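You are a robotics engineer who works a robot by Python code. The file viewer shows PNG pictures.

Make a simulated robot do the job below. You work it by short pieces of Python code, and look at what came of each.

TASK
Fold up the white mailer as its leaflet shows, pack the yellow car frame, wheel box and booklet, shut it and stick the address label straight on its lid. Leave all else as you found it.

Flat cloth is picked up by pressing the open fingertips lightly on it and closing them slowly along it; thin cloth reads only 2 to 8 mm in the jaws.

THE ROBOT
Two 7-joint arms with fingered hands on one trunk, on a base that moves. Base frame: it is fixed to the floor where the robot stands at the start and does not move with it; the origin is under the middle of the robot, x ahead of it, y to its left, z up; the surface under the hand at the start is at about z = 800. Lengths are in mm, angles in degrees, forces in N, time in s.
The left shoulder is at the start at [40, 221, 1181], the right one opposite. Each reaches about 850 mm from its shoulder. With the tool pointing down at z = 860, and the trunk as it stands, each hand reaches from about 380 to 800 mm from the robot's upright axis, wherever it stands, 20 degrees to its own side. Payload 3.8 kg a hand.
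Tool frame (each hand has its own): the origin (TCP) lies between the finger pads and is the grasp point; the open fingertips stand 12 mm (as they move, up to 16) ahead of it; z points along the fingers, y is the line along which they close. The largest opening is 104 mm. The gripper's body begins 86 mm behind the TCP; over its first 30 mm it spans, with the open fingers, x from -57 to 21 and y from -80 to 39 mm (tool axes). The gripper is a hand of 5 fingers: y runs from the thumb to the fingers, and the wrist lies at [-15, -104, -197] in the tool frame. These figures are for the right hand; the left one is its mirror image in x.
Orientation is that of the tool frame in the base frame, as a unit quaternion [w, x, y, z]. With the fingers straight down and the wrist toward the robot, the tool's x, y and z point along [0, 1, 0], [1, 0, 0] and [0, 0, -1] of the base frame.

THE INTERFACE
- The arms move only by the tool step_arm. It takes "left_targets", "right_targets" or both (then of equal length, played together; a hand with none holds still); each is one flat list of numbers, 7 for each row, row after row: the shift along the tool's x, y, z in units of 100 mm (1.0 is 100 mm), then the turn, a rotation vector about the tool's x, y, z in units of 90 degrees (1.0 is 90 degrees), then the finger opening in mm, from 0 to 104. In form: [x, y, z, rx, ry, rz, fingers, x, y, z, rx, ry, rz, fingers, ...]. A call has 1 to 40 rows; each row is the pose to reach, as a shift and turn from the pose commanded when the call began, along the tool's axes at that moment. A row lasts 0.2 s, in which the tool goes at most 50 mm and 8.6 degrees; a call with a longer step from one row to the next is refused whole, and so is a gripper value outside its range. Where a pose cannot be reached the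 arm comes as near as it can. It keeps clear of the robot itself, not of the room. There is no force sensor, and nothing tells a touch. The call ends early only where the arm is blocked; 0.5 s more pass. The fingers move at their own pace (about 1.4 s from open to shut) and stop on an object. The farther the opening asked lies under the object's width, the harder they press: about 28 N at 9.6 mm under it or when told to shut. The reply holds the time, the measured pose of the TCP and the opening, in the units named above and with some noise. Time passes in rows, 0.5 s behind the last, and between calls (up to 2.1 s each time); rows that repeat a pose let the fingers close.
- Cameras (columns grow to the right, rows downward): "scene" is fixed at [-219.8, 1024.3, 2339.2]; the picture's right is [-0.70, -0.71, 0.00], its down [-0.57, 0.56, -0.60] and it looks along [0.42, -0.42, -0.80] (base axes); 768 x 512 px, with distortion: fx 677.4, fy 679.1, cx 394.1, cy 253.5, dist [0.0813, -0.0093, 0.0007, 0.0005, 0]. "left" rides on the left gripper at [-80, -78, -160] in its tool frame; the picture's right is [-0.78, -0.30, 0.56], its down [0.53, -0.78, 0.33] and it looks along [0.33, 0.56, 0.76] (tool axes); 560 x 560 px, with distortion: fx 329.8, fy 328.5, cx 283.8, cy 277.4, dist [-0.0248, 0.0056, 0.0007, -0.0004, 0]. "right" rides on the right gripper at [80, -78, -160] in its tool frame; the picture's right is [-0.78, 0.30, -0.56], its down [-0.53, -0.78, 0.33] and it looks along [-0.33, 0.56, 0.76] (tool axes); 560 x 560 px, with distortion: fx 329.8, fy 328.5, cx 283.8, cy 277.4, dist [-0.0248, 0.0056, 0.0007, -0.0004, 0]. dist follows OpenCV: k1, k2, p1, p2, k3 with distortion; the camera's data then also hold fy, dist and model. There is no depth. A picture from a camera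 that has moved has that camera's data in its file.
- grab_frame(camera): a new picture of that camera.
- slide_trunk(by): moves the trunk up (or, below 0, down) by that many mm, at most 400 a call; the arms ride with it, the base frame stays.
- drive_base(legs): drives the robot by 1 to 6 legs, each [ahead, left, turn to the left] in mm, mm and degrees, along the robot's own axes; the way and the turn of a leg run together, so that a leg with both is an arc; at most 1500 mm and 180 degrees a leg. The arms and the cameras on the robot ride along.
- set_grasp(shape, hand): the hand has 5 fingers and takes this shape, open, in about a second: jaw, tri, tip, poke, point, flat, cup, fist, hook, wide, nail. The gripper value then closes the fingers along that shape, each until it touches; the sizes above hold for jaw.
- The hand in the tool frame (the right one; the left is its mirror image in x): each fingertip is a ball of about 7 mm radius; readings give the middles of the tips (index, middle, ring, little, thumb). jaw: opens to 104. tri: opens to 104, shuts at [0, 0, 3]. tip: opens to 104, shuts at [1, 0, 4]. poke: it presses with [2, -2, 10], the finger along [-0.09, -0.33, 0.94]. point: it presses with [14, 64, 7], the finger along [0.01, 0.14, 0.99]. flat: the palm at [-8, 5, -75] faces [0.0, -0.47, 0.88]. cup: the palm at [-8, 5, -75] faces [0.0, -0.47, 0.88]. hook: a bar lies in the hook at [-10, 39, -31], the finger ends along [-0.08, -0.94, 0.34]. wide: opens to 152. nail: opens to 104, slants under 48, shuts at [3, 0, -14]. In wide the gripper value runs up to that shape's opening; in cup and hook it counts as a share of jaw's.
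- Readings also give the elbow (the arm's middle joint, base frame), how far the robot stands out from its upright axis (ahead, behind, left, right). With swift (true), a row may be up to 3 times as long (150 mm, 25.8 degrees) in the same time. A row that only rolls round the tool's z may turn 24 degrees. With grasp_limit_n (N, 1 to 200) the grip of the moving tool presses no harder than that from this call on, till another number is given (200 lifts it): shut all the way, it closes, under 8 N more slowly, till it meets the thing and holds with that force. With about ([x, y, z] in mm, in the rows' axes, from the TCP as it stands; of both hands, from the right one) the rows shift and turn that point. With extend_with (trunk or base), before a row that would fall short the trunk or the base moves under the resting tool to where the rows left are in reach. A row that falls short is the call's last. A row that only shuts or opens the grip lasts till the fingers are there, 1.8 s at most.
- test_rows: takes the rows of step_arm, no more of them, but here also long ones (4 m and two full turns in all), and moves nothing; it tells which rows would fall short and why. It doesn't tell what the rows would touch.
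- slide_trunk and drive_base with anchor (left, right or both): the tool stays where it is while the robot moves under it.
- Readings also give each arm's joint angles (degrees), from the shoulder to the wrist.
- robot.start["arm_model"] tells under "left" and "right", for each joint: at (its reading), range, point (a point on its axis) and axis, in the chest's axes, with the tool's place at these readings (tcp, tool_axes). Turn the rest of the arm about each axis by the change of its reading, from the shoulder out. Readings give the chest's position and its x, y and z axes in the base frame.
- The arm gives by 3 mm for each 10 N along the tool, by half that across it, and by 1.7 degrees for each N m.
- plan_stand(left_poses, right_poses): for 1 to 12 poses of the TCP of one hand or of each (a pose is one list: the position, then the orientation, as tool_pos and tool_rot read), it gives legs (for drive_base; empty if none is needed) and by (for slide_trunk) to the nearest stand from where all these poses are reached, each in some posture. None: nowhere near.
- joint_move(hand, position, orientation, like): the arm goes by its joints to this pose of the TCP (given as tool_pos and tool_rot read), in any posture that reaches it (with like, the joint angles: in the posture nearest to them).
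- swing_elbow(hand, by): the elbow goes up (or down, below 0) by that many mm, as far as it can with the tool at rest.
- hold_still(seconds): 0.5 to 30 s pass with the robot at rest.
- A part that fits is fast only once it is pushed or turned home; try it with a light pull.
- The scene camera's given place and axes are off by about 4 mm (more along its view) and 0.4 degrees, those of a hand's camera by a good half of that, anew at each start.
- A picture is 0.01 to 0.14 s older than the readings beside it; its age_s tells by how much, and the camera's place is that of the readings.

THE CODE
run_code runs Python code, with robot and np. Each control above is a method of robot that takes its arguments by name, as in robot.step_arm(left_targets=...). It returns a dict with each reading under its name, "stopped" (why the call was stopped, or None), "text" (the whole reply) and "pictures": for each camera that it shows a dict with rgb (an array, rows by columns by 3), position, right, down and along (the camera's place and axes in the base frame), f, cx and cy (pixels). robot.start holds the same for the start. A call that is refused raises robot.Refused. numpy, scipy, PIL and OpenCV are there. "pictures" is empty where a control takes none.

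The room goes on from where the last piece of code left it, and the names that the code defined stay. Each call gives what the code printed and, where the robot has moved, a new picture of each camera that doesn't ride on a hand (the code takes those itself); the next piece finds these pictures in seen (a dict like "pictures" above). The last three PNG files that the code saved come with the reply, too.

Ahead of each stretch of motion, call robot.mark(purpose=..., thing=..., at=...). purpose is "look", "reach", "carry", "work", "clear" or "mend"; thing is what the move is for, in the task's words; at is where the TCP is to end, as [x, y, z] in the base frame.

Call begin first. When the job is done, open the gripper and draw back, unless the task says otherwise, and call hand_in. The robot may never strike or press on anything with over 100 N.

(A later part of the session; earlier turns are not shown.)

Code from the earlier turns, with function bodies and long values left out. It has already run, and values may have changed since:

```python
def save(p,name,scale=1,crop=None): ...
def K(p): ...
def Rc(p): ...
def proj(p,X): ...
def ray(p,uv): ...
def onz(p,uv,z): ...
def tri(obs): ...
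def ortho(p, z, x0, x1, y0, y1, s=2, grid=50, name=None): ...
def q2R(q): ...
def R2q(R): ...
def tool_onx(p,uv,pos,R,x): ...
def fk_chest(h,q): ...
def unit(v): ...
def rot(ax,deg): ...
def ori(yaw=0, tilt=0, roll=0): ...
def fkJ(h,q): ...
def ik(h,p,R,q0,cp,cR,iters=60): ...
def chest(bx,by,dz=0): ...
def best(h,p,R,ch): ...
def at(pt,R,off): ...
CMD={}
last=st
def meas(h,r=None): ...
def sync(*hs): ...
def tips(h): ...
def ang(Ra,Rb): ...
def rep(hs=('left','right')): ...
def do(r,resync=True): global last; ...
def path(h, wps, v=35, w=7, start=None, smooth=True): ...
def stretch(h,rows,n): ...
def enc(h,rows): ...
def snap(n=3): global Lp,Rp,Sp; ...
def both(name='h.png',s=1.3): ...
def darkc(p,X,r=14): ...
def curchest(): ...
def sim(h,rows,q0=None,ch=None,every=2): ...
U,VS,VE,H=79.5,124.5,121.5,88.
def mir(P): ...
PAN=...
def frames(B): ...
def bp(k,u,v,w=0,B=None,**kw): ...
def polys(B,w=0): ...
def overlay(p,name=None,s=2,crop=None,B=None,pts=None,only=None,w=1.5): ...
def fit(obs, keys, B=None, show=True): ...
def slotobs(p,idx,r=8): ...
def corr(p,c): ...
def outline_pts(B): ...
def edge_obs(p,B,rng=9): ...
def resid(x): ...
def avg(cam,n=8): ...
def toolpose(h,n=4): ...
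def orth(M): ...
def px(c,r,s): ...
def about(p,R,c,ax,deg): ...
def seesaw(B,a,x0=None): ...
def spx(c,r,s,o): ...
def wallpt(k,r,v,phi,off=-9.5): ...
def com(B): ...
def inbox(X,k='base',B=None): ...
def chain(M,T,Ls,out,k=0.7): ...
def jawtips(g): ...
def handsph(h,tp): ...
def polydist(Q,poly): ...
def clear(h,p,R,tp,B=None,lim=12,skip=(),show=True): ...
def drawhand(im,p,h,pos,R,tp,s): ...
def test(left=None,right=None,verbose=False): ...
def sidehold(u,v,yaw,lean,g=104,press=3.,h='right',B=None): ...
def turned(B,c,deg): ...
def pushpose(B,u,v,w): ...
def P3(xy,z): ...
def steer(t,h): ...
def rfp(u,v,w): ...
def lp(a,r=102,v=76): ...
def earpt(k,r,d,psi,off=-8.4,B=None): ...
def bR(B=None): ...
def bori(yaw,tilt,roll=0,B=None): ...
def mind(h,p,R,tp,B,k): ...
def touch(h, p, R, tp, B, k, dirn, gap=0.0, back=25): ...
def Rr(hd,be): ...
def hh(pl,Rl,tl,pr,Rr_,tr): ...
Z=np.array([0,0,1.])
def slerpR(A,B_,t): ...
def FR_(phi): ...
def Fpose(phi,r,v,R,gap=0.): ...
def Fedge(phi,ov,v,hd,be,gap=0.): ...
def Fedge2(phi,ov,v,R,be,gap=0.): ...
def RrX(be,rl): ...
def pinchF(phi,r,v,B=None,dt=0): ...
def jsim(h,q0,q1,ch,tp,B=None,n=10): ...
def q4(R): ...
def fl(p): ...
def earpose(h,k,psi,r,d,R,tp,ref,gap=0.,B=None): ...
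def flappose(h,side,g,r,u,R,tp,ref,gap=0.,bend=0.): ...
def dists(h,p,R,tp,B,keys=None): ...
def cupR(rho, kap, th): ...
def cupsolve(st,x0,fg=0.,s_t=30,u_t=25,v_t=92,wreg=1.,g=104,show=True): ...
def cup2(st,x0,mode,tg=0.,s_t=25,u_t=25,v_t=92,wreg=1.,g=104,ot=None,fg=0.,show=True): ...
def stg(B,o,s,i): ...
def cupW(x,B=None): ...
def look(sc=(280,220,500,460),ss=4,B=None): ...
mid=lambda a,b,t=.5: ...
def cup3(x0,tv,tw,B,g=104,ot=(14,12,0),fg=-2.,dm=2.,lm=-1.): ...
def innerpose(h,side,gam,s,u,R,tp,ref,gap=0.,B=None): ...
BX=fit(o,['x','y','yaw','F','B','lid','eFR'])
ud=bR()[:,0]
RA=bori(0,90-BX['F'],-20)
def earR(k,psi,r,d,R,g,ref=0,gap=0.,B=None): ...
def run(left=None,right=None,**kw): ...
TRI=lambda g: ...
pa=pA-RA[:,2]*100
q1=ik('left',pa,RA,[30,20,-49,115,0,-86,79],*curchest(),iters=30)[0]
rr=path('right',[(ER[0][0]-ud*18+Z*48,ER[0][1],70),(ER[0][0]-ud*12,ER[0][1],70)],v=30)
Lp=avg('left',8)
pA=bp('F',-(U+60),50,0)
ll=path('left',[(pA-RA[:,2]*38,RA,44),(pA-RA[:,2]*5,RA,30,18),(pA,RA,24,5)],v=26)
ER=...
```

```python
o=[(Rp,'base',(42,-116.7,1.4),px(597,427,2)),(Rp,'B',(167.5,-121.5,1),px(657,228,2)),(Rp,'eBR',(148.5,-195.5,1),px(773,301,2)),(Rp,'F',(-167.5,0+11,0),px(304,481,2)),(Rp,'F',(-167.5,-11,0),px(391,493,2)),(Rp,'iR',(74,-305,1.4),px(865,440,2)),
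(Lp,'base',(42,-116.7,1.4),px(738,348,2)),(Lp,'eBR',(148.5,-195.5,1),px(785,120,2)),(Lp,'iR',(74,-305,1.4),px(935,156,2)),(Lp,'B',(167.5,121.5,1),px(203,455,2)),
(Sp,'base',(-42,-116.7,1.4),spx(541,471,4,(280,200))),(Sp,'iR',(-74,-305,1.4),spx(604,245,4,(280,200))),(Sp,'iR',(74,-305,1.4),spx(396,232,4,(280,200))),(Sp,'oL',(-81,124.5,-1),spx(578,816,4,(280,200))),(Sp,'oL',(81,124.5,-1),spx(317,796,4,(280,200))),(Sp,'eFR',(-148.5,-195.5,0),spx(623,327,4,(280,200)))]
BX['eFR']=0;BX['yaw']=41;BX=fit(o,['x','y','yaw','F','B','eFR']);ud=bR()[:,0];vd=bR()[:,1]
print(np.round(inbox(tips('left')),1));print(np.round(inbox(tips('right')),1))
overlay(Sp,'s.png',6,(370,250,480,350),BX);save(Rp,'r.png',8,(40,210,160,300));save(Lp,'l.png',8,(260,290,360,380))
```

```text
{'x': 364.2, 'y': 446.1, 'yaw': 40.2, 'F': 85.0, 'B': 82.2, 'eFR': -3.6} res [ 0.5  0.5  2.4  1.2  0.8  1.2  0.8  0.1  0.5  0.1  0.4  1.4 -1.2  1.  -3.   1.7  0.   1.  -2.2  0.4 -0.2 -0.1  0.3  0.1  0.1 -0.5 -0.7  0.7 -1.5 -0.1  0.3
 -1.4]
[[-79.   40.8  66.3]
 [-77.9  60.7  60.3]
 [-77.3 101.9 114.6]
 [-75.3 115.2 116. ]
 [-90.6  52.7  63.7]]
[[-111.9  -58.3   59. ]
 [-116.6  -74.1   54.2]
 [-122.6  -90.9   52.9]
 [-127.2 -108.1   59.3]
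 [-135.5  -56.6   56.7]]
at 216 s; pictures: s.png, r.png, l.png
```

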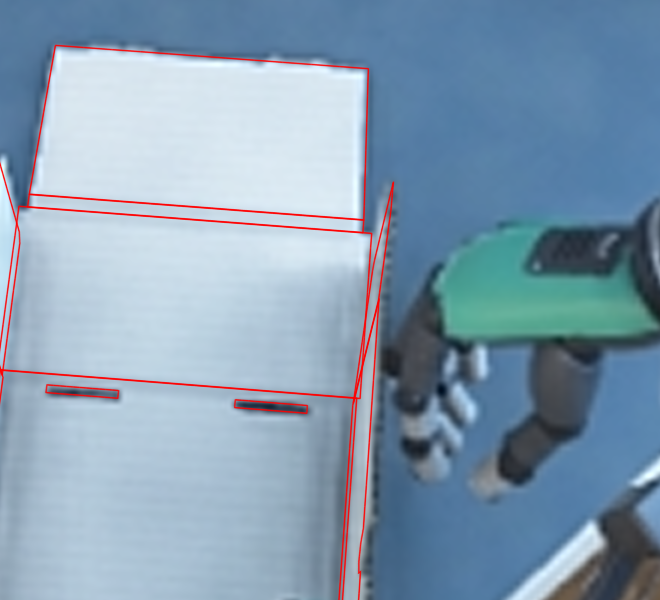

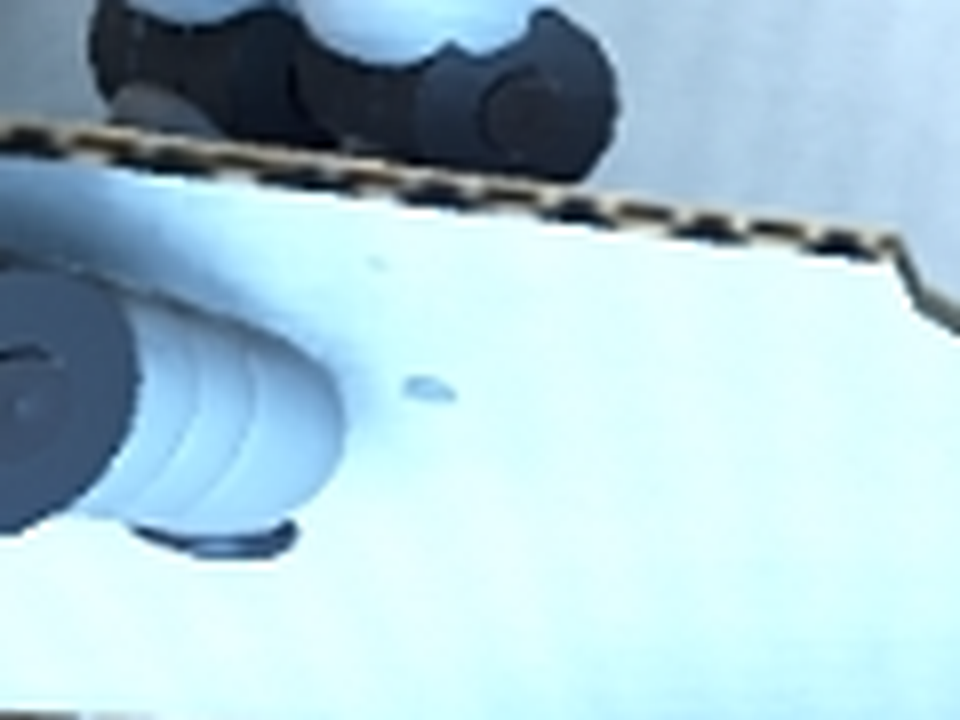

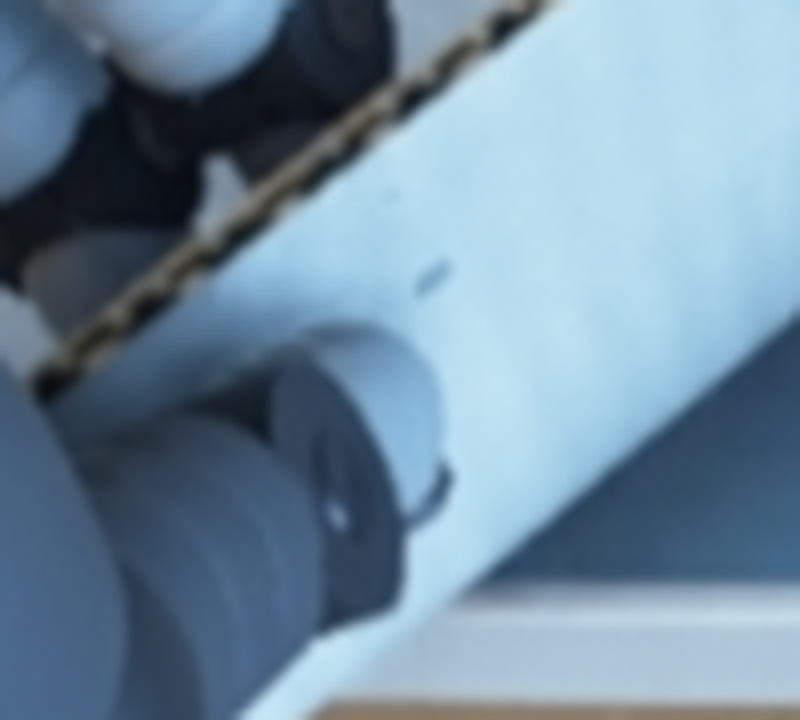

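```python
import time
look()
print(BX)
```

```text
{'x': np.float64(364.1849940578477), 'y': np.float64(446.0686204478099), 'z': 801.3, 'yaw': np.float64(40.185633685930775), 'pitch': 0, 'roll': 0, 'F': np.float64(84.98601150435798), 'B': np.float64(82.20697414125748), 'lid': np.float64(-1.7550761308970486), 'tuck': 0.0, 'eFL': 90, 'eBL': 90, 'dL': 0, 'oL': 90, 'sL': 90, 'iL': 90, 'eFR': np.float64(-3.5883350694478806), 'eBR': 0.0, 'dR': 0.0, 'oR': 0.0, 'sR': 0.0, 'iR': 0.0}
at 216 s; pictures: s.png, l.png, r.png
```

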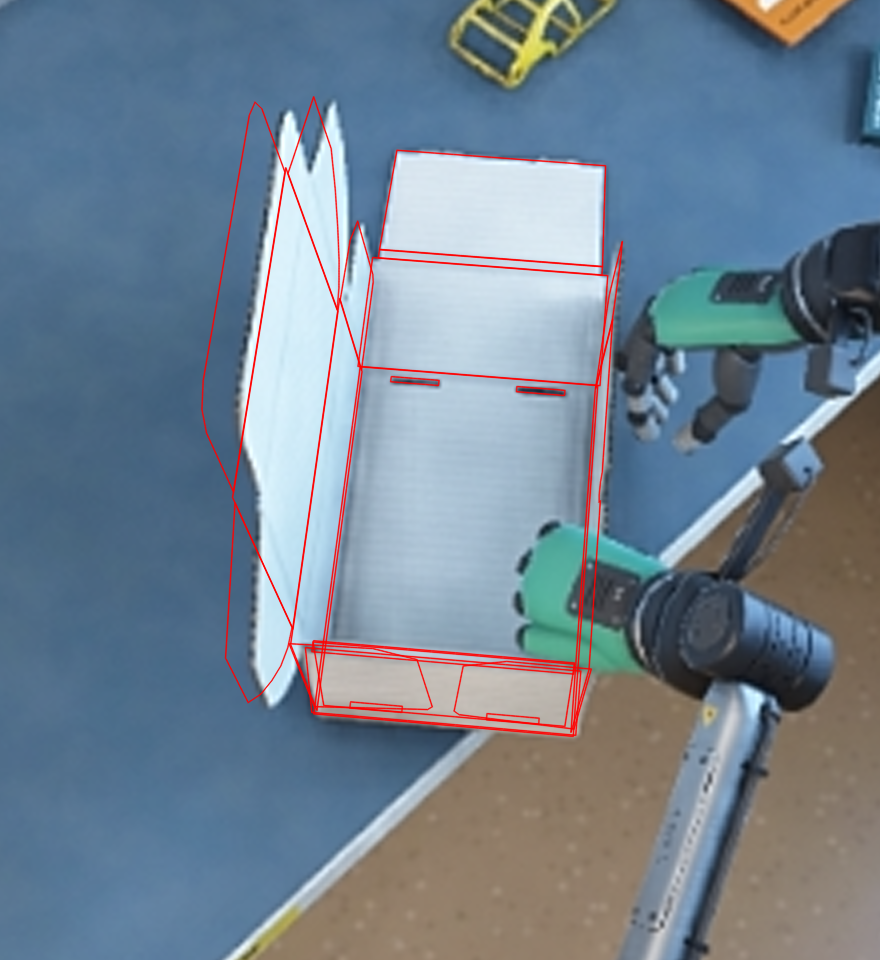

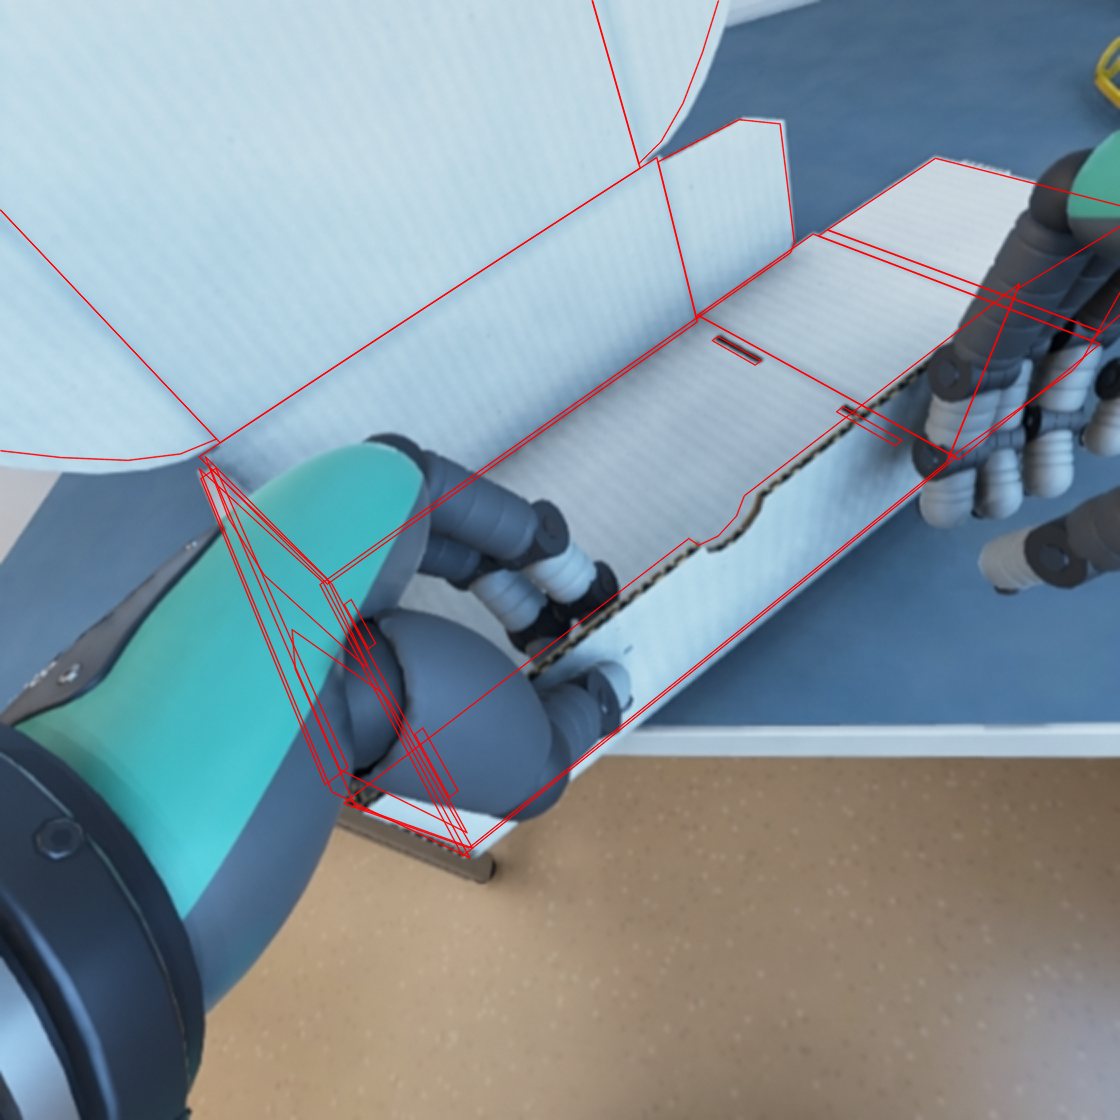

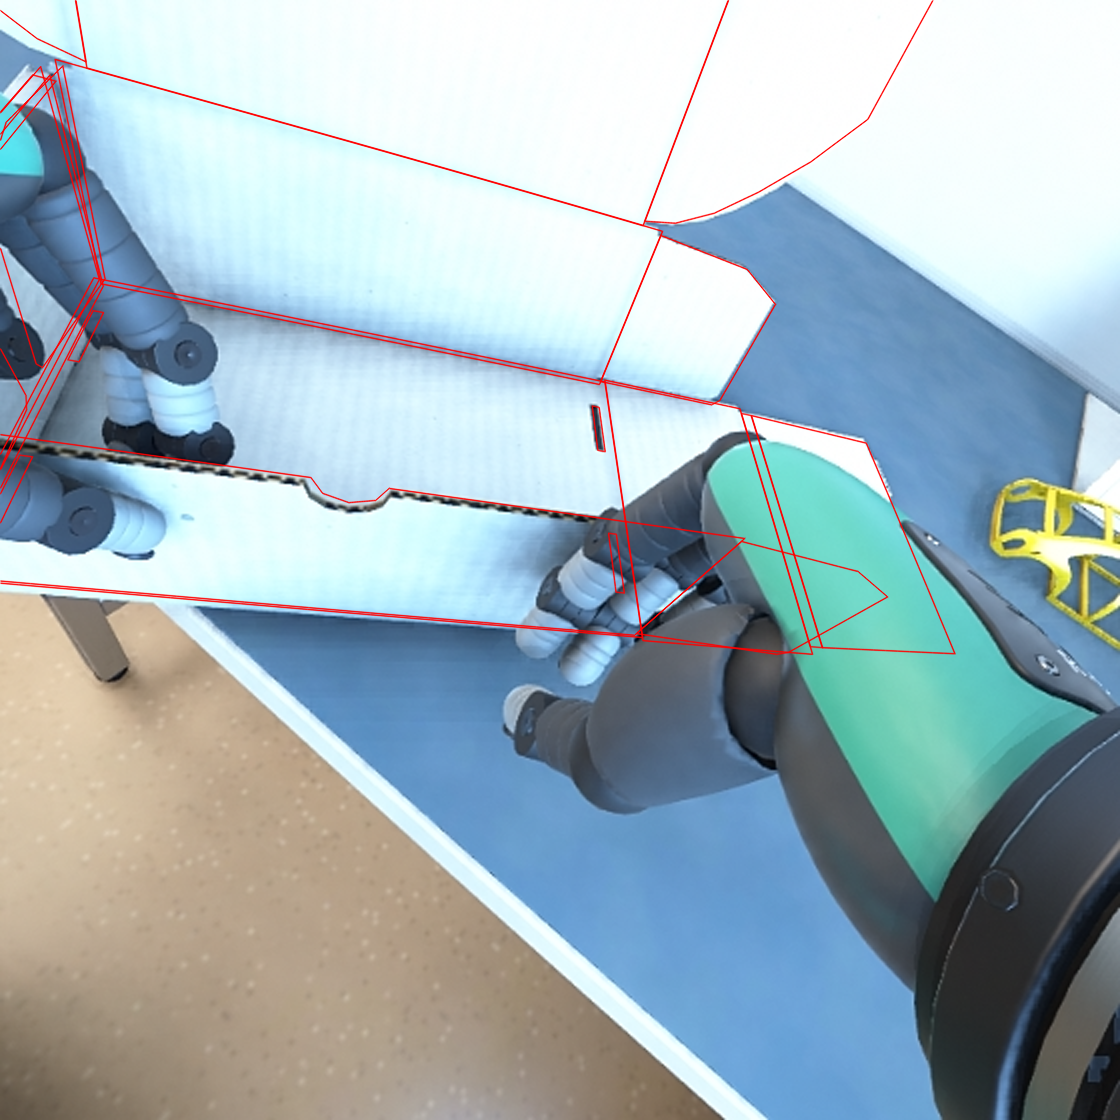

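```python
for k,v in PAN.items(): print(k,v[:3],np.round(v[3],1).tolist())
rep()
print(last.keys())
```

```text
base (None, None, None) [[-79.5, -124.5], [-79.5, 124.5], [79.5, 124.5], [79.5, -124.5]]
F ('base', (-79.5, 0), (0, 1)) [[-79.5, -121.5], [-79.5, 121.5], [-167.5, 121.5], [-167.5, 10.0], [-160.5, 7.0], [-157.5, 0.0], [-160.5, -7.0], [-167.5, -10.0], [-167.5, -121.5]]
B ('base', (79.5, 0), (0, -1)) [[79.5, -121.5], [79.5, 121.5], [167.5, 121.5], [167.5, -121.5]]
lid ('B', (167.5, 0), (0, -1)) [[167.5, -111.5], [167.5, 111.5], [322.5, 111.5], [322.5, -111.5]]
tuck ('lid', (322.5, 0), (0, -1)) [[322.5, -108.0], [322.5, 108.0], [384.5, 108.0], [398.5, 102.0], [404.5, 88.0], [404.5, -88.0], [398.5, -102.0], [384.5, -108.0]]
eFL ('F', (0, 121.5), (1, 0)) [[-81.5, 121.5], [-81.5, 192.0], [-85.5, 195.5], [-148.5, 195.5], [-161.5, 171.0], [-165.5, 121.5]]
eBL ('B', (0, 121.5), (1, 0)) [[81.5, 121.5], [81.5, 192.0], [85.5, 195.5], [148.5, 195.5], [161.5, 171.0], [165.5, 121.5]]
dL ('lid', (0, 111.5), (1, 0)) [[169.5, 111.5], [172.5, 126.0], [181.5, 142.0], [195.5, 158.0], [213.5, 175.0], [235.5, 190.5], [289.5, 190.5], [316.5, 111.5]]
oL ('base', (0, 124.5), (1, 0)) [[-81.0, 124.5], [81.0, 124.5], [81.0, 212.5], [-81.0, 212.5]]
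sL ('oL', (0, 212.5), (1, 0)) [[-77.0, 212.5], [77.0, 212.5], [77.0, 219.5], [-77.0, 219.5]]
iL ('sL', (0, 219.5), (1, 0)) [[-77.0, 219.5], [77.0, 219.5], [74.0, 305.0], [-74.0, 305.0]]
eFR ('F', (0, -121.5), (-1, 0)) [[-81.5, -121.5], [-81.5, -192.0], [-85.5, -195.5], [-148.5, -195.5], [-161.5, -171.0], [-165.5, -121.5]]
eBR ('B', (0, -121.5), (-1, 0)) [[81.5, -121.5], [81.5, -192.0], [85.5, -195.5], [148.5, -195.5], [161.5, -171.0], [165.5, -121.5]]
dR ('lid', (0, -111.5), (-1, 0)) [[169.5, -111.5], [172.5, -126.0], [181.5, -142.0], [195.5, -158.0], [213.5, -175.0], [235.5, -190.5], [289.5, -190.5], [316.5, -111.5]]
oR ('base', (0, -124.5), (-1, 0)) [[-81.0, -124.5], [81.0, -124.5], [81.0, -212.5], [-81.0, -212.5]]
sR ('oR', (0, -212.5), (-1, 0)) [[-77.0, -212.5], [77.0, -212.5], [77.0, -219.5], [-77.0, -219.5]]
iR ('sR', (0, -219.5), (-1, 0)) [[-77.0, -219.5], [77.0, -219.5], [74.0, -305.0], [-74.0, -305.0]]
t 215.7 stopped None base [-228.5, 434.5, 0.4] chest [-228.4, 432.6, 1183.6]
  left [263.8 434.6 863.8] dev [0.  3.6 5.7] 0.6deg open 6.6 q [ 40.  23. -58. 113.   2. -86.  90.] elb [-24. 748. 958.]
  right [308.6 318.9 861.5] dev [-0.8  2.1  1.2] 0.6deg open 7.5 q [ 34.  40. -34. 103.  52. -58.  21.] elb [-54.  40. 985.]
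dict_keys(['stopped', 'text', 'time', 'left_tool_pos', 'left_tool_rot', 'left_opening', 'left_shape', 'left_fingertips', 'left_joint angles', 'left_elbow', 'right_tool_pos', 'right_tool_rot', 'right_opening', 'right_shape', 'right_fingertips', 'right_joint angles', 'right_elbow', "left joints allow a turn about the tool's z of", "right joints allow a turn about the tool's z of", 'trunk travel left (down, up)', 'robot x, y, heading', 'stands out', 'chest position', 'chest axes', 'pictures'])
at 216 s; pictures: none, as the robot has not moved
```

```python
print(robot.start['arm_model']['left'])
save(Sp,'s.png',1.6)
ortho(Sp,800,150,950,-350,900,s=1.1,name='o.png');
```

```text
{'at': [19.32, 31.12, 7.02, 143.09, 34.89, -114.92, 22.73], 'range': [[-66.0, 170.0], [-23.0, 147.0], [-147.0, 147.0], [2.0, 144.0], [-164.0, 164.0], [-115.0, 115.0], [-172.0, 172.0]], 'point': [[39.7, 152.0, 0.2], [39.7, 221.1, 0.2], [64.6, 266.3, -70.5], [149.6, 375.1, -224.2], [210.2, 350.0, -137.1], [282.3, 271.8, 58.9], [319.9, 271.8, 18.8]], 'axis': [[0.0, -1.0, 0.0], [0.9436, 0.0, 0.331], [-0.2833, -0.5169, 0.8078], [0.285, -0.8496, -0.4437], [-0.3234, 0.3505, -0.8789], [-0.2823, -0.9223, -0.2639], [-0.6828, -0.0001, 0.7306]], 'slides': [False, False, False, False, False, False, False], 'tcp': [407.0, 256.8, -126.2], 'tool_axes': [[0.0, 1.0, 0.0], [0.9944, 0.0, 0.1057], [0.1057, 0.0, -0.9944]]}
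at 216 s; pictures: s.png, o.png
```

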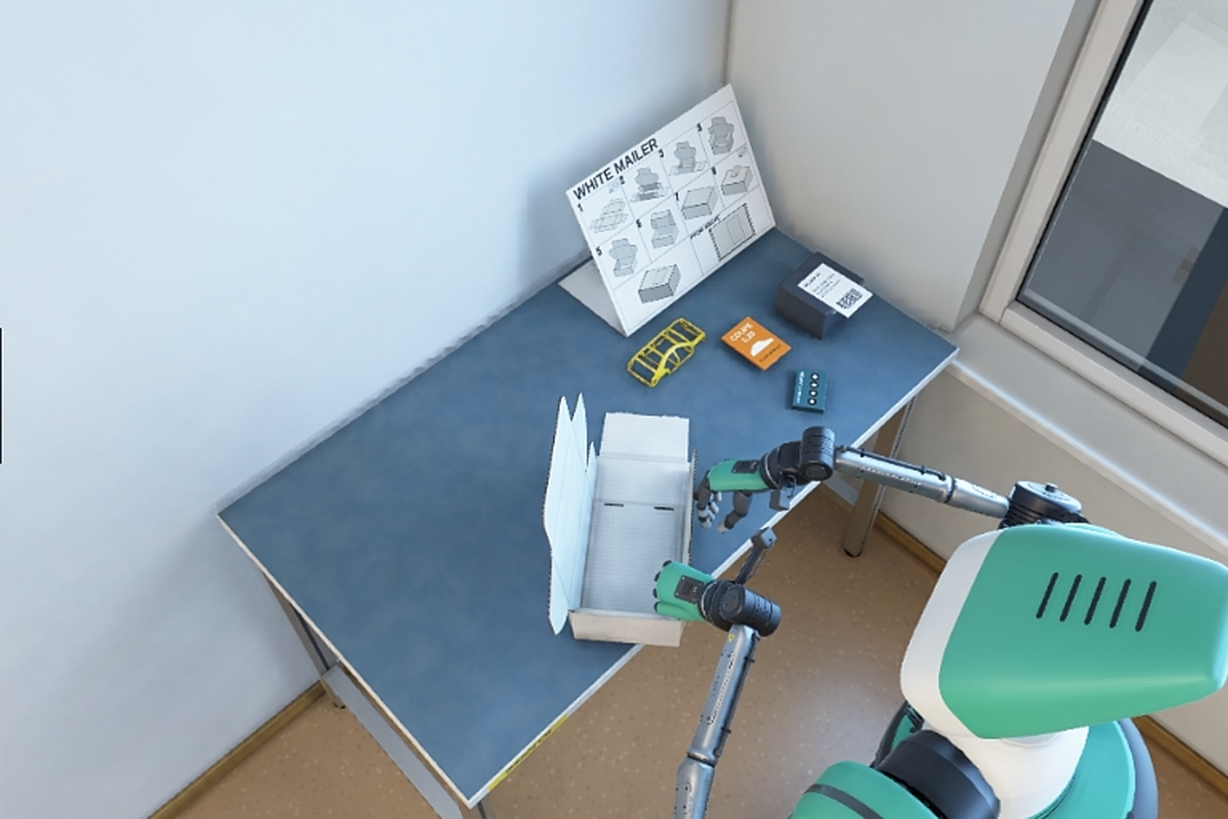

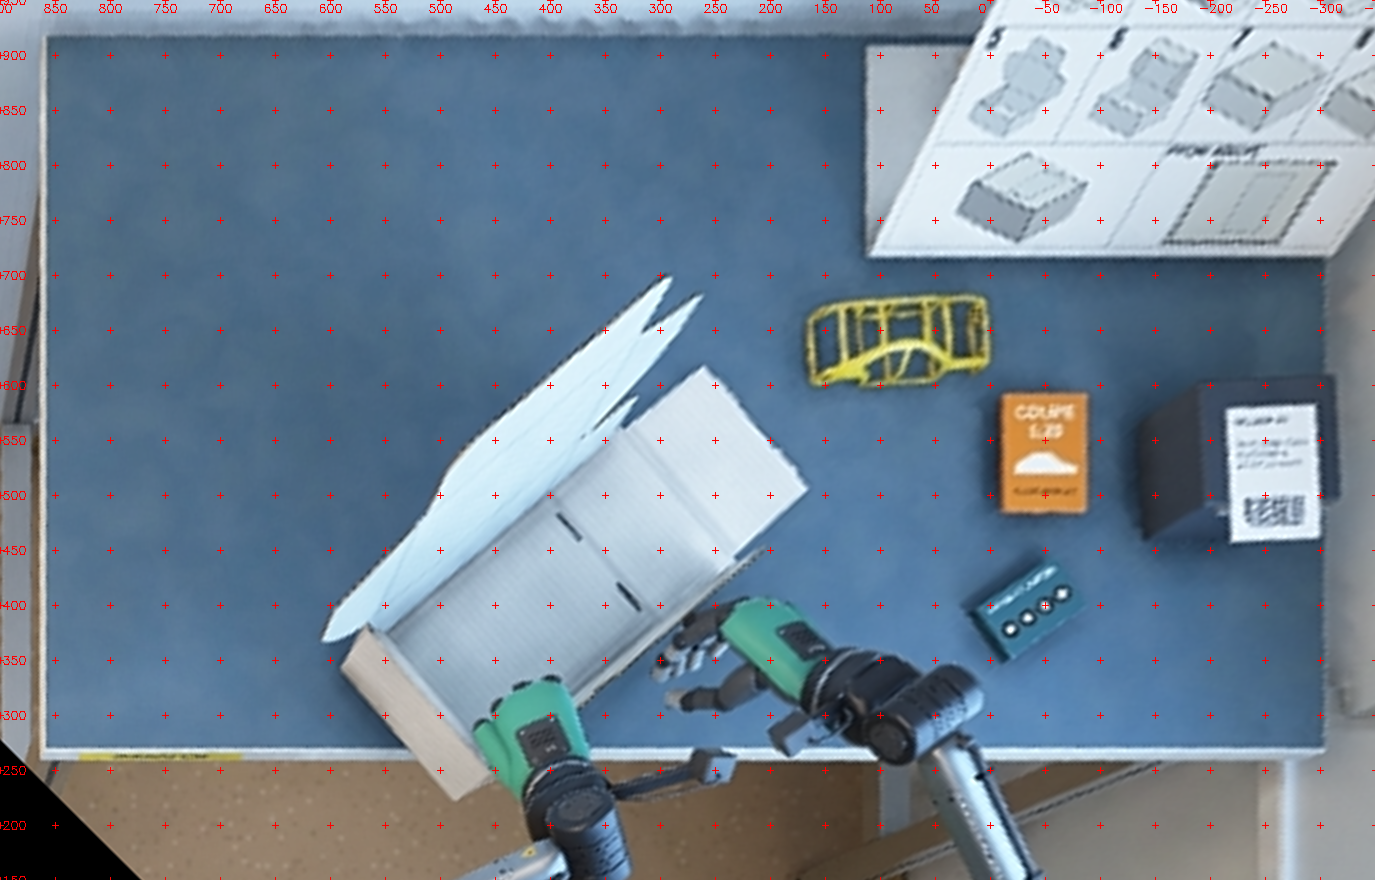

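```python
print(last['stands out'], last['trunk travel left (down, up)'])
pin=inbox(meas('left')[0]);print('pinch in box',pin)
def keyposes(B):
    K=[]
    K.append(('L','left',bp('base',-85,50,58,B=B),bori(0,4,-20,B)))
    K.append(('eF0','right',bp('base',-115,-170,55,B=B),bori(0,12,25,B)))
    K.append(('eF1','right',bp('base',-80,-70,55,B=B),bori(0,12,25,B)))
    K.append(('eB0','right',bp('base',65,-175,50,B=B),bori(0,25,50,B)))
    K.append(('eB1','right',bp('base',35,-70,55,B=B),bori(0,30,20,B)))
    K.append(('f0','right',bp('base',-25,-290,-30,B=B),bori(90,60,0,B)))
    K.append(('f1','right',bp('base',-20,-150,140,B=B),bori(90,30,0,B)))
    K.append(('f2','right',bp('base',-10,-121,35,B=B),bori(90,0,0,B)))
    return K
cp,cR=curchest()
Bt={**BX,'x':377,'y':500,'yaw':-30}
t0=time.time()
for dx,dy,dh in [(0,0,0),(60,0,0),(60,60,0),(0,60,0),(60,100,-15),(60,-50,0),(120,60,0)]:
    ch=(cp+[dx,dy,0],rot([0,0,1],dh)@cR);o=[]
    for nm,h,p,R in keyposes(Bt):
        q,e,m,P=best(h,p,R,ch);o.append('%s e%.0f m%.0f r%.0f'%(nm,e,m,np.linalg.norm((P[5]-ch[0])[:2])))
    print((dx,dy,dh),' | '.join(o))
print(time.time()-t0)
```

```text
[594.0, 392.0, 380.0, 475.0] [-256.0, 200.0]
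pinch in box [-84.1  56.   62.5]
(0, 0, 0) L e0 m55 r568 | eF0 e0 m18 r255 | eF1 e0 m28 r337 | eB0 e0 m38 r385 | eB1 e0 m28 r411 | f0 e0 m58 r504 | f1 e0 m35 r486 | f2 e0 m56 r514
(60, 0, 0) L e0 m39 r517 | eF0 e0 m11 r195 | eF1 e0 m27 r278 | eB0 e0 m27 r328 | eB1 e0 m28 r352 | f0 e0 m57 r466 | f1 e0 m21 r434 | f2 e0 m41 r456
(60, 60, 0) L e0 m38 r487 | eF0 e0 m4 r212 | eF1 e0 m22 r275 | eB0 e0 m25 r356 | eB1 e0 m36 r350 | f0 e0 m50 r515 | f1 e0 m23 r468 | f2 e0 m38 r477
(0, 60, 0) L e0 m54 r541 | eF0 e0 m12 r268 | eF1 e0 m31 r335 | eB0 e0 m36 r408 | eB1 e0 m36 r410 | f0 e0 m49 r550 | f1 e0 m36 r516 | f2 e0 m54 r532
(60, 100, -15) L e0 m26 r470 | eF0 e0 m8 r231 | eF1 e0 m28 r280 | eB0 e0 m35 r378 | eB1 e0 m33 r355 | f0 e0 m42 r549 | f1 e0 m37 r493 | f2 e0 m53 r494
(60, -50, 0) L e0 m42 r546 | eF0 e0 m18 r195 | eF1 e0 m21 r290 | eB0 e0 m31 r313 | eB1 e0 m22 r360 | f0 e0 m53 r427 | f1 e0 m22 r410 | f2 e0 m44 r444
(120, 60, 0) L e0 m25 r434 | eF0 e23 m0 r158 | eF1 e0 m15 r215 | eB0 e0 m16 r306 | eB1 e0 m29 r291 | f0 e0 m49 r485 | f1 e0 m11 r421 | f2 e0 m25 r422
11.89056134223938
at 216 s; pictures: none, as the robot has not moved
```

```python
Bt={**BX,'x':377,'y':500,'yaw':-30,'eFR':0,'B':84}
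pL=bp('base',-84,56,62,B=Bt);RL=bori(0,4,-20,Bt)
print('front ear')
for psi,r,d,g,hd,tl,ro in [(0,55,35,50,0,15,25),(30,55,42,50,0,15,25),(60,55,50,60,0,15,25),(90,55,52,60,0,10,25),(120,55,55,55,0,8,22),(150,55,58,45,0,5,20),(170,55,58,12,0,5,20)]:
    R=bori(hd,tl,ro,Bt);p,R,nm,x,tp=earR('eFR',psi,r,d,R,g,0,0,Bt)
    print(psi,inbox(p,B=Bt).round(),nm,x.round(),clear('right',p,R,tp,{**Bt,'eFR':psi},lim=15,skip=('eFR',),show=False),hh(pL,RL,TRI(3),p,R,tp))
print('back ear')
B2={**Bt,'eFR':92}
for psi,r,d,g,hd,tl,ro in [(0,55,45,40,0,20,55),(30,55,48,40,0,20,50),(60,55,50,30,0,20,45),(90,55,52,20,0,25,35),(120,55,55,12,0,30,25),(150,55,58,9,0,38,15),(170,55,58,9,0,42,10)]:
    R=bori(hd,tl,ro,Bt);p,R,nm,x,tp=earR('eBR',psi,r,d,R,g,0,0,B2)
    print(psi,inbox(p,B=Bt).round(),nm,x.round(),clear('right',p,R,tp,{**B2,'eBR':psi},lim=15,skip=('eBR',),show=False),hh(pL,RL,TRI(3),p,R,tp))
```

```text
front ear
0 [-136. -160.   47.] middle2 [ -96. -184.   73.] {} (149, 'camera', 'camera')
30 [-106. -167.   49.] index2 [ -68. -171.   71.] {} (145, 'camera', 'camera')
60 [ -82. -157.   51.] index3 [ -45. -154.   58.] {} (130, 'camera', 'camera')
90 [ -70. -134.   55.] index3 [ -33. -130.   59.] {'F': ('thumb3', 15)} (108, 'camera', 'camera')
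120 [ -52. -133.   58.] thumb3 [ -86. -131.   51.] {'F': ('thumb3', 0)} (100, 'camera', 'camera')
150 [-78. -82.  57.] index3 [-48. -75.  58.] {'F': ('thumb3', 14)} (42, 'camera', 'camera')
170 [-36. -80.  61.] thumb2 [-69. -86.  85.] {'F': ('thumb2', 5)} (52, 'camera', 'camera')
back ear
0 [  66. -166.   46.] index3 [  94. -166.   54.] {} (217, 'index2', 'thumb2')
30 [  41. -167.   48.] index3 [  69. -167.   56.] {} (209, 'index3', 'thumb2')
60 [  34. -173.   51.] thumb3 [  14. -166.   44.] {} (206, 'camera', 'camera')
90 [  16. -133.   54.] index3 [  34. -130.   60.] {'eFR': ('thumb3', 1)} (129, 'camera', 'camera')
120 [  20. -105.   55.] index3 [  34. -101.   60.] {'eFR': ('thenar', -12)} (80, 'camera', 'camera')
150 [ 37. -80.  53.] index3 [ 49. -75.  58.] {'F': ('flange', -3), 'eFR': ('flange', 0)} (56, 'thenar', 'camera')
170 [ 55. -71.  51.] index3 [ 67. -66.  57.] {'F': ('flange', -12), 'B': ('middle2', 7), 'lid': ('middle2', 12), 'eFR': ('palm', -3), 'dR': ('ring2', 15)} (30, 'thenar', 'camera')
at 216 s; pictures: none, as the robot has not moved
```

```python
def earD(k,psi,r,d,R,g,B,ref=0,off=-8.4):
    tp=jawtips(g);return at(earpt(k,r,d,psi,off,B),R,tp[ref]),R,tp
def earsim(k,L,B,pl=None,Rl=None):
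    W=[]
    for psi,r,d,g,hd,tl,ro in L:
        R=bori(hd,tl,ro,B);p,R,tp=earD(k,psi,r,d,R,g,B);W.append((p,R,g))
        print(psi,inbox(p,B=B).round(),clear('right',p,R,tp,{**B,k:psi},lim=12,show=False),hh(pl,Rl,TRI(3),p,R,tp) if pl is not None else '')
    return W
earsim('eFR',[(0,55,35,60,0,20,25),(30,55,42,60,0,20,25),(60,55,50,60,0,15,25),(90,55,52,60,0,10,25),(120,55,55,55,0,8,22),(150,55,58,40,0,5,20),(170,55,58,12,0,5,20)],Bt,pL,RL)
print()
earsim('eBR',[(0,55,45,70,0,10,50),(30,55,48,70,0,10,50),(60,55,50,80,0,10,45),(90,55,52,80,0,12,35),(120,55,55,80,0,15,25),(150,55,58,80,0,18,18),(170,55,58,80,0,20,15)],B2,pL,RL);
```

```text
0 [-129. -158.   44.] {'eFR': ('middle2', -8)} (148, 'camera', 'camera')
30 [-107. -164.   46.] {'eFR': ('index2', -1)} (144, 'camera', 'camera')
60 [ -82. -157.   51.] {'eFR': ('index3', 0)} (130, 'camera', 'camera')
90 [ -70. -134.   55.] {'eFR': ('index3', 0)} (108, 'camera', 'camera')
120 [ -68. -107.   57.] {'F': ('thumb3', 9), 'eFR': ('index3', 0)} (72, 'camera', 'camera')
150 [-76. -82.  58.] {'F': ('thumb3', 9), 'eFR': ('index3', 0)} (42, 'camera', 'camera')
170 [-80. -73.  57.] {'F': ('thumb3', -1), 'eFR': ('index3', 0)} (33, 'camera', 'camera')

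0 [  51. -168.   47.] {'eBR': ('index2', -1)} (210, 'index3', 'thumb3')
30 [  26. -169.   50.] {'eBR': ('index3', 0)} (202, 'index3', 'thumb3')
60 [  -1. -155.   52.] {'eBR': ('index3', 0)} (182, 'index3', 'thumb3')
90 [ -14. -132.   52.] {'F': ('thumb2', 8), 'eFR': ('thumb3', -6), 'eBR': ('index3', 0)} (140, 'camera', 'camera')
120 [ -13. -103.   50.] {'F': ('thumb2', 0), 'eFR': ('thenar', -6), 'eBR': ('index3', 0)} (82, 'camera', 'camera')
150 [  3. -78.  47.] {'F': ('thenar', 11), 'eBR': ('index3', 0)} (50, 'camera', 'camera')
170 [ 21. -68.  43.] {'B': ('middle2', 8), 'eBR': ('index3', 0)} (51, 'camera', 'camera')
at 216 s; pictures: none, as the robot has not moved
```

```python
B0=dict(BX)
pl0,Rl0=CMD['left'];pr0,Rr0=CMD['right']
pl0u=np.array([263.8,434.6,865.5])
pl1=np.array([335,592,865.5])
def nomB(t):
    yaw=B0['yaw']+(-30-B0['yaw'])*t;p=pl0u+(pl1-pl0u)*t
    c=p-rot([0,0,1],yaw)@np.array([-84,56,0]);return {**B0,'x':c[0],'y':c[1],'yaw':yaw}
r0=inbox(pr0);r1=np.array([-168,-160,52.]);Rrb0=bR().T@Rr0;Rrb1=ori(0,20,25)
n=16;Lr=[];Rr=[]
sm=lambda t:t*t*(3-2*t)
Lr.append((pl0u,Rl0,0));Rr.append((pr0+bR()@[-12,-3,0],Rr0,9))
for i in range(1,n+1):
    t=i/n;t=.5*t+.5*sm(t);B=nomB(t)
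    Lr.append((pl0u+(pl1-pl0u)*t,rot([0,0,1],-61*t)@Rl0,0))
    s=min(1,t*1.3)
    Rr.append((bp('base',*(r0+[-12,-3,0]+(r1-r0-[-12,-3,0])*s),B=B),bR(B)@slerpR(Rrb0,Rrb1,t),9 if t<.3 else 60))
    if i%2==0: print(i,Rr[-1][0].round(),clear('right',*Rr[-1][:2],jawtips(Rr[-1][2]),B,lim=25,show=False),hh(*Lr[-1][:2],TRI(3),*Rr[-1][:2],jawtips(Rr[-1][2])),round(np.linalg.norm(Rr[-1][0]-Rr[-2][0])))
test(Lr,Rr);sim('left',Lr,every=4);sim('right',Rr,every=3);
```

```text
2 [298. 306. 860.] {'F': ('middle1', 16), 'eFR': ('middle1', 19)} (47, 'camera', 'camera') 3
4 [287. 307. 858.] {'F': ('middle1', 21), 'eFR': ('middle1', 21)} (68, 'camera', 'camera') 6
6 [269. 312. 857.] {'F': ('index2', 13), 'eFR': ('middle2', 13)} (93, 'camera', 'camera') 11
8 [243. 324. 856.] {'F': ('index2', 24), 'eFR': ('middle2', 18)} (120, 'camera', 'camera') 16
10 [211. 345. 854.] {'eFR': ('middle2', 23)} (148, 'camera', 'camera') 20
12 [181. 375. 853.] {} (170, 'camera', 'camera') 22
14 [164. 416. 853.] {} (176, 'camera', 'camera') 21
16 [154. 447. 853.] {} (181, 'camera', 'camera') 14
left 17 rows: every row is in reach
right 17 rows: every row is in reach
   0 p [264. 435. 866.] e0 m29 [ 41.  24. -59. 113.   4. -86.  90.] elb [-19. 752. 962.] wr [ 125.  467. 1038.]
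   4 p [278. 467. 866.] e0 m30 [ 47.  37. -62. 114.  18. -71.  82.] elb [ -17.  809. 1001.] wr [ 150.  527. 1038.]
   8 p [299. 513. 866.] e0 m36 [ 54.  48. -64. 108.  43. -50.  57.] elb [ -25.  855. 1045.] wr [ 196.  611. 1038.]
   12 p [321. 560. 866.] e0 m50 [ 59.  51. -64.  94.  79. -43.  13.] elb [ -21.  865. 1066.] wr [ 253.  685. 1038.]
   16 p [335. 592. 866.] e0 m62 [ 59.  47. -59.  81.  96. -53. -17.] elb [  -9.  852. 1061.] wr [ 296.  729. 1038.]
   0 p [302. 307. 860.] e0 m40 [ 34.  43. -35. 104.  55. -57.  21.] elb [-60.  24. 994.] wr [ 218.  197. 1036.]
   3 p [293. 307. 859.] e0 m34 [ 33.  48. -39. 110.  46. -51.  38.] elb [ -72.    6. 1005.] wr [ 190.  204. 1029.]
   6 p [269. 312. 857.] e0 m24 [ 26.  51. -40. 120.  26. -53.  62.] elb [ -96.   -2. 1000.] wr [ 139.  228. 1018.]
   9 p [227. 333. 855.] e0 m14 [ 17.  47. -43. 130.   0. -64.  83.] elb [-122.   13.  973.] wr [  71.  278. 1005.]
   12 p [181. 375. 853.] e0 m11 [ 10.  33. -51. 133. -27. -80.  92.] elb [-150.   73.  924.] wr [  7. 354. 993.]
   15 p [158. 433. 853.] e0 m20 [  3.  12. -56. 124. -51. -86.  91.] elb [-187.  174.  889.] wr [-23. 443. 984.]
   16 p [154. 447. 853.] e0 m23 [  1.   7. -57. 121. -56. -86.  91.] elb [-198.  198.  887.] wr [-28. 463. 983.]
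at 216 s; pictures: scene
```

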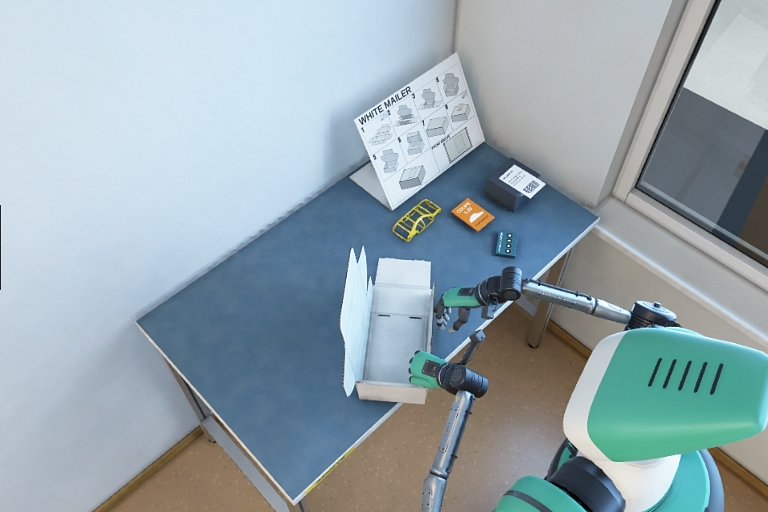

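```python
r1=np.array([-160,-165,52.]);Rrb1=ori(0,10,28)
Lr=[(pl0u,Rl0,0)];Rr=[(pr0+bR()@[-12,-3,0],Rr0,9)]
for i in range(1,n+1):
    t=i/n;t=.5*t+.5*sm(t);B=nomB(t)
    Lr.append((pl0u+(pl1-pl0u)*t,rot([0,0,1],-61*t)@Rl0,0))
    s=min(1,t*1.3)
    Rr.append((bp('base',*(r0+[-12,-3,0]+(r1-r0-[-12,-3,0])*s+[-15*np.sin(np.pi*t),0,0]),B=B),bR(B)@slerpR(Rrb0,Rrb1,t),9 if t<.4 else 60))
if test(Lr,Rr):
    robot.mark(purpose='mend',thing='white mailer',at=fl(pl1))
    run(Lr,Rr)
    BX.update(nomB(1));look((250,230,470,470))
```

```text
left 17 rows: every row is in reach
right 17 rows: every row is in reach
t 219.8 stopped None base [-228.5, 434.5, 0.4] chest [-228.0, 431.6, 1184.3]
  left [334.  593.7 866.9] dev [-1.   1.7  1.4] 0.6deg open 7.4 q [ 54.  45. -50.  81.  92. -57. -17.] elb [ -15.  846. 1042.]
  right [159.7 440.3 853.5] dev [1.  1.7 0.2] 0.5deg open 58.4 q [  2.  12. -51. 127. -40. -84.  89.] elb [-192.  175.  890.]
at 220 s; pictures: scene, s.png, l.png, r.png
```

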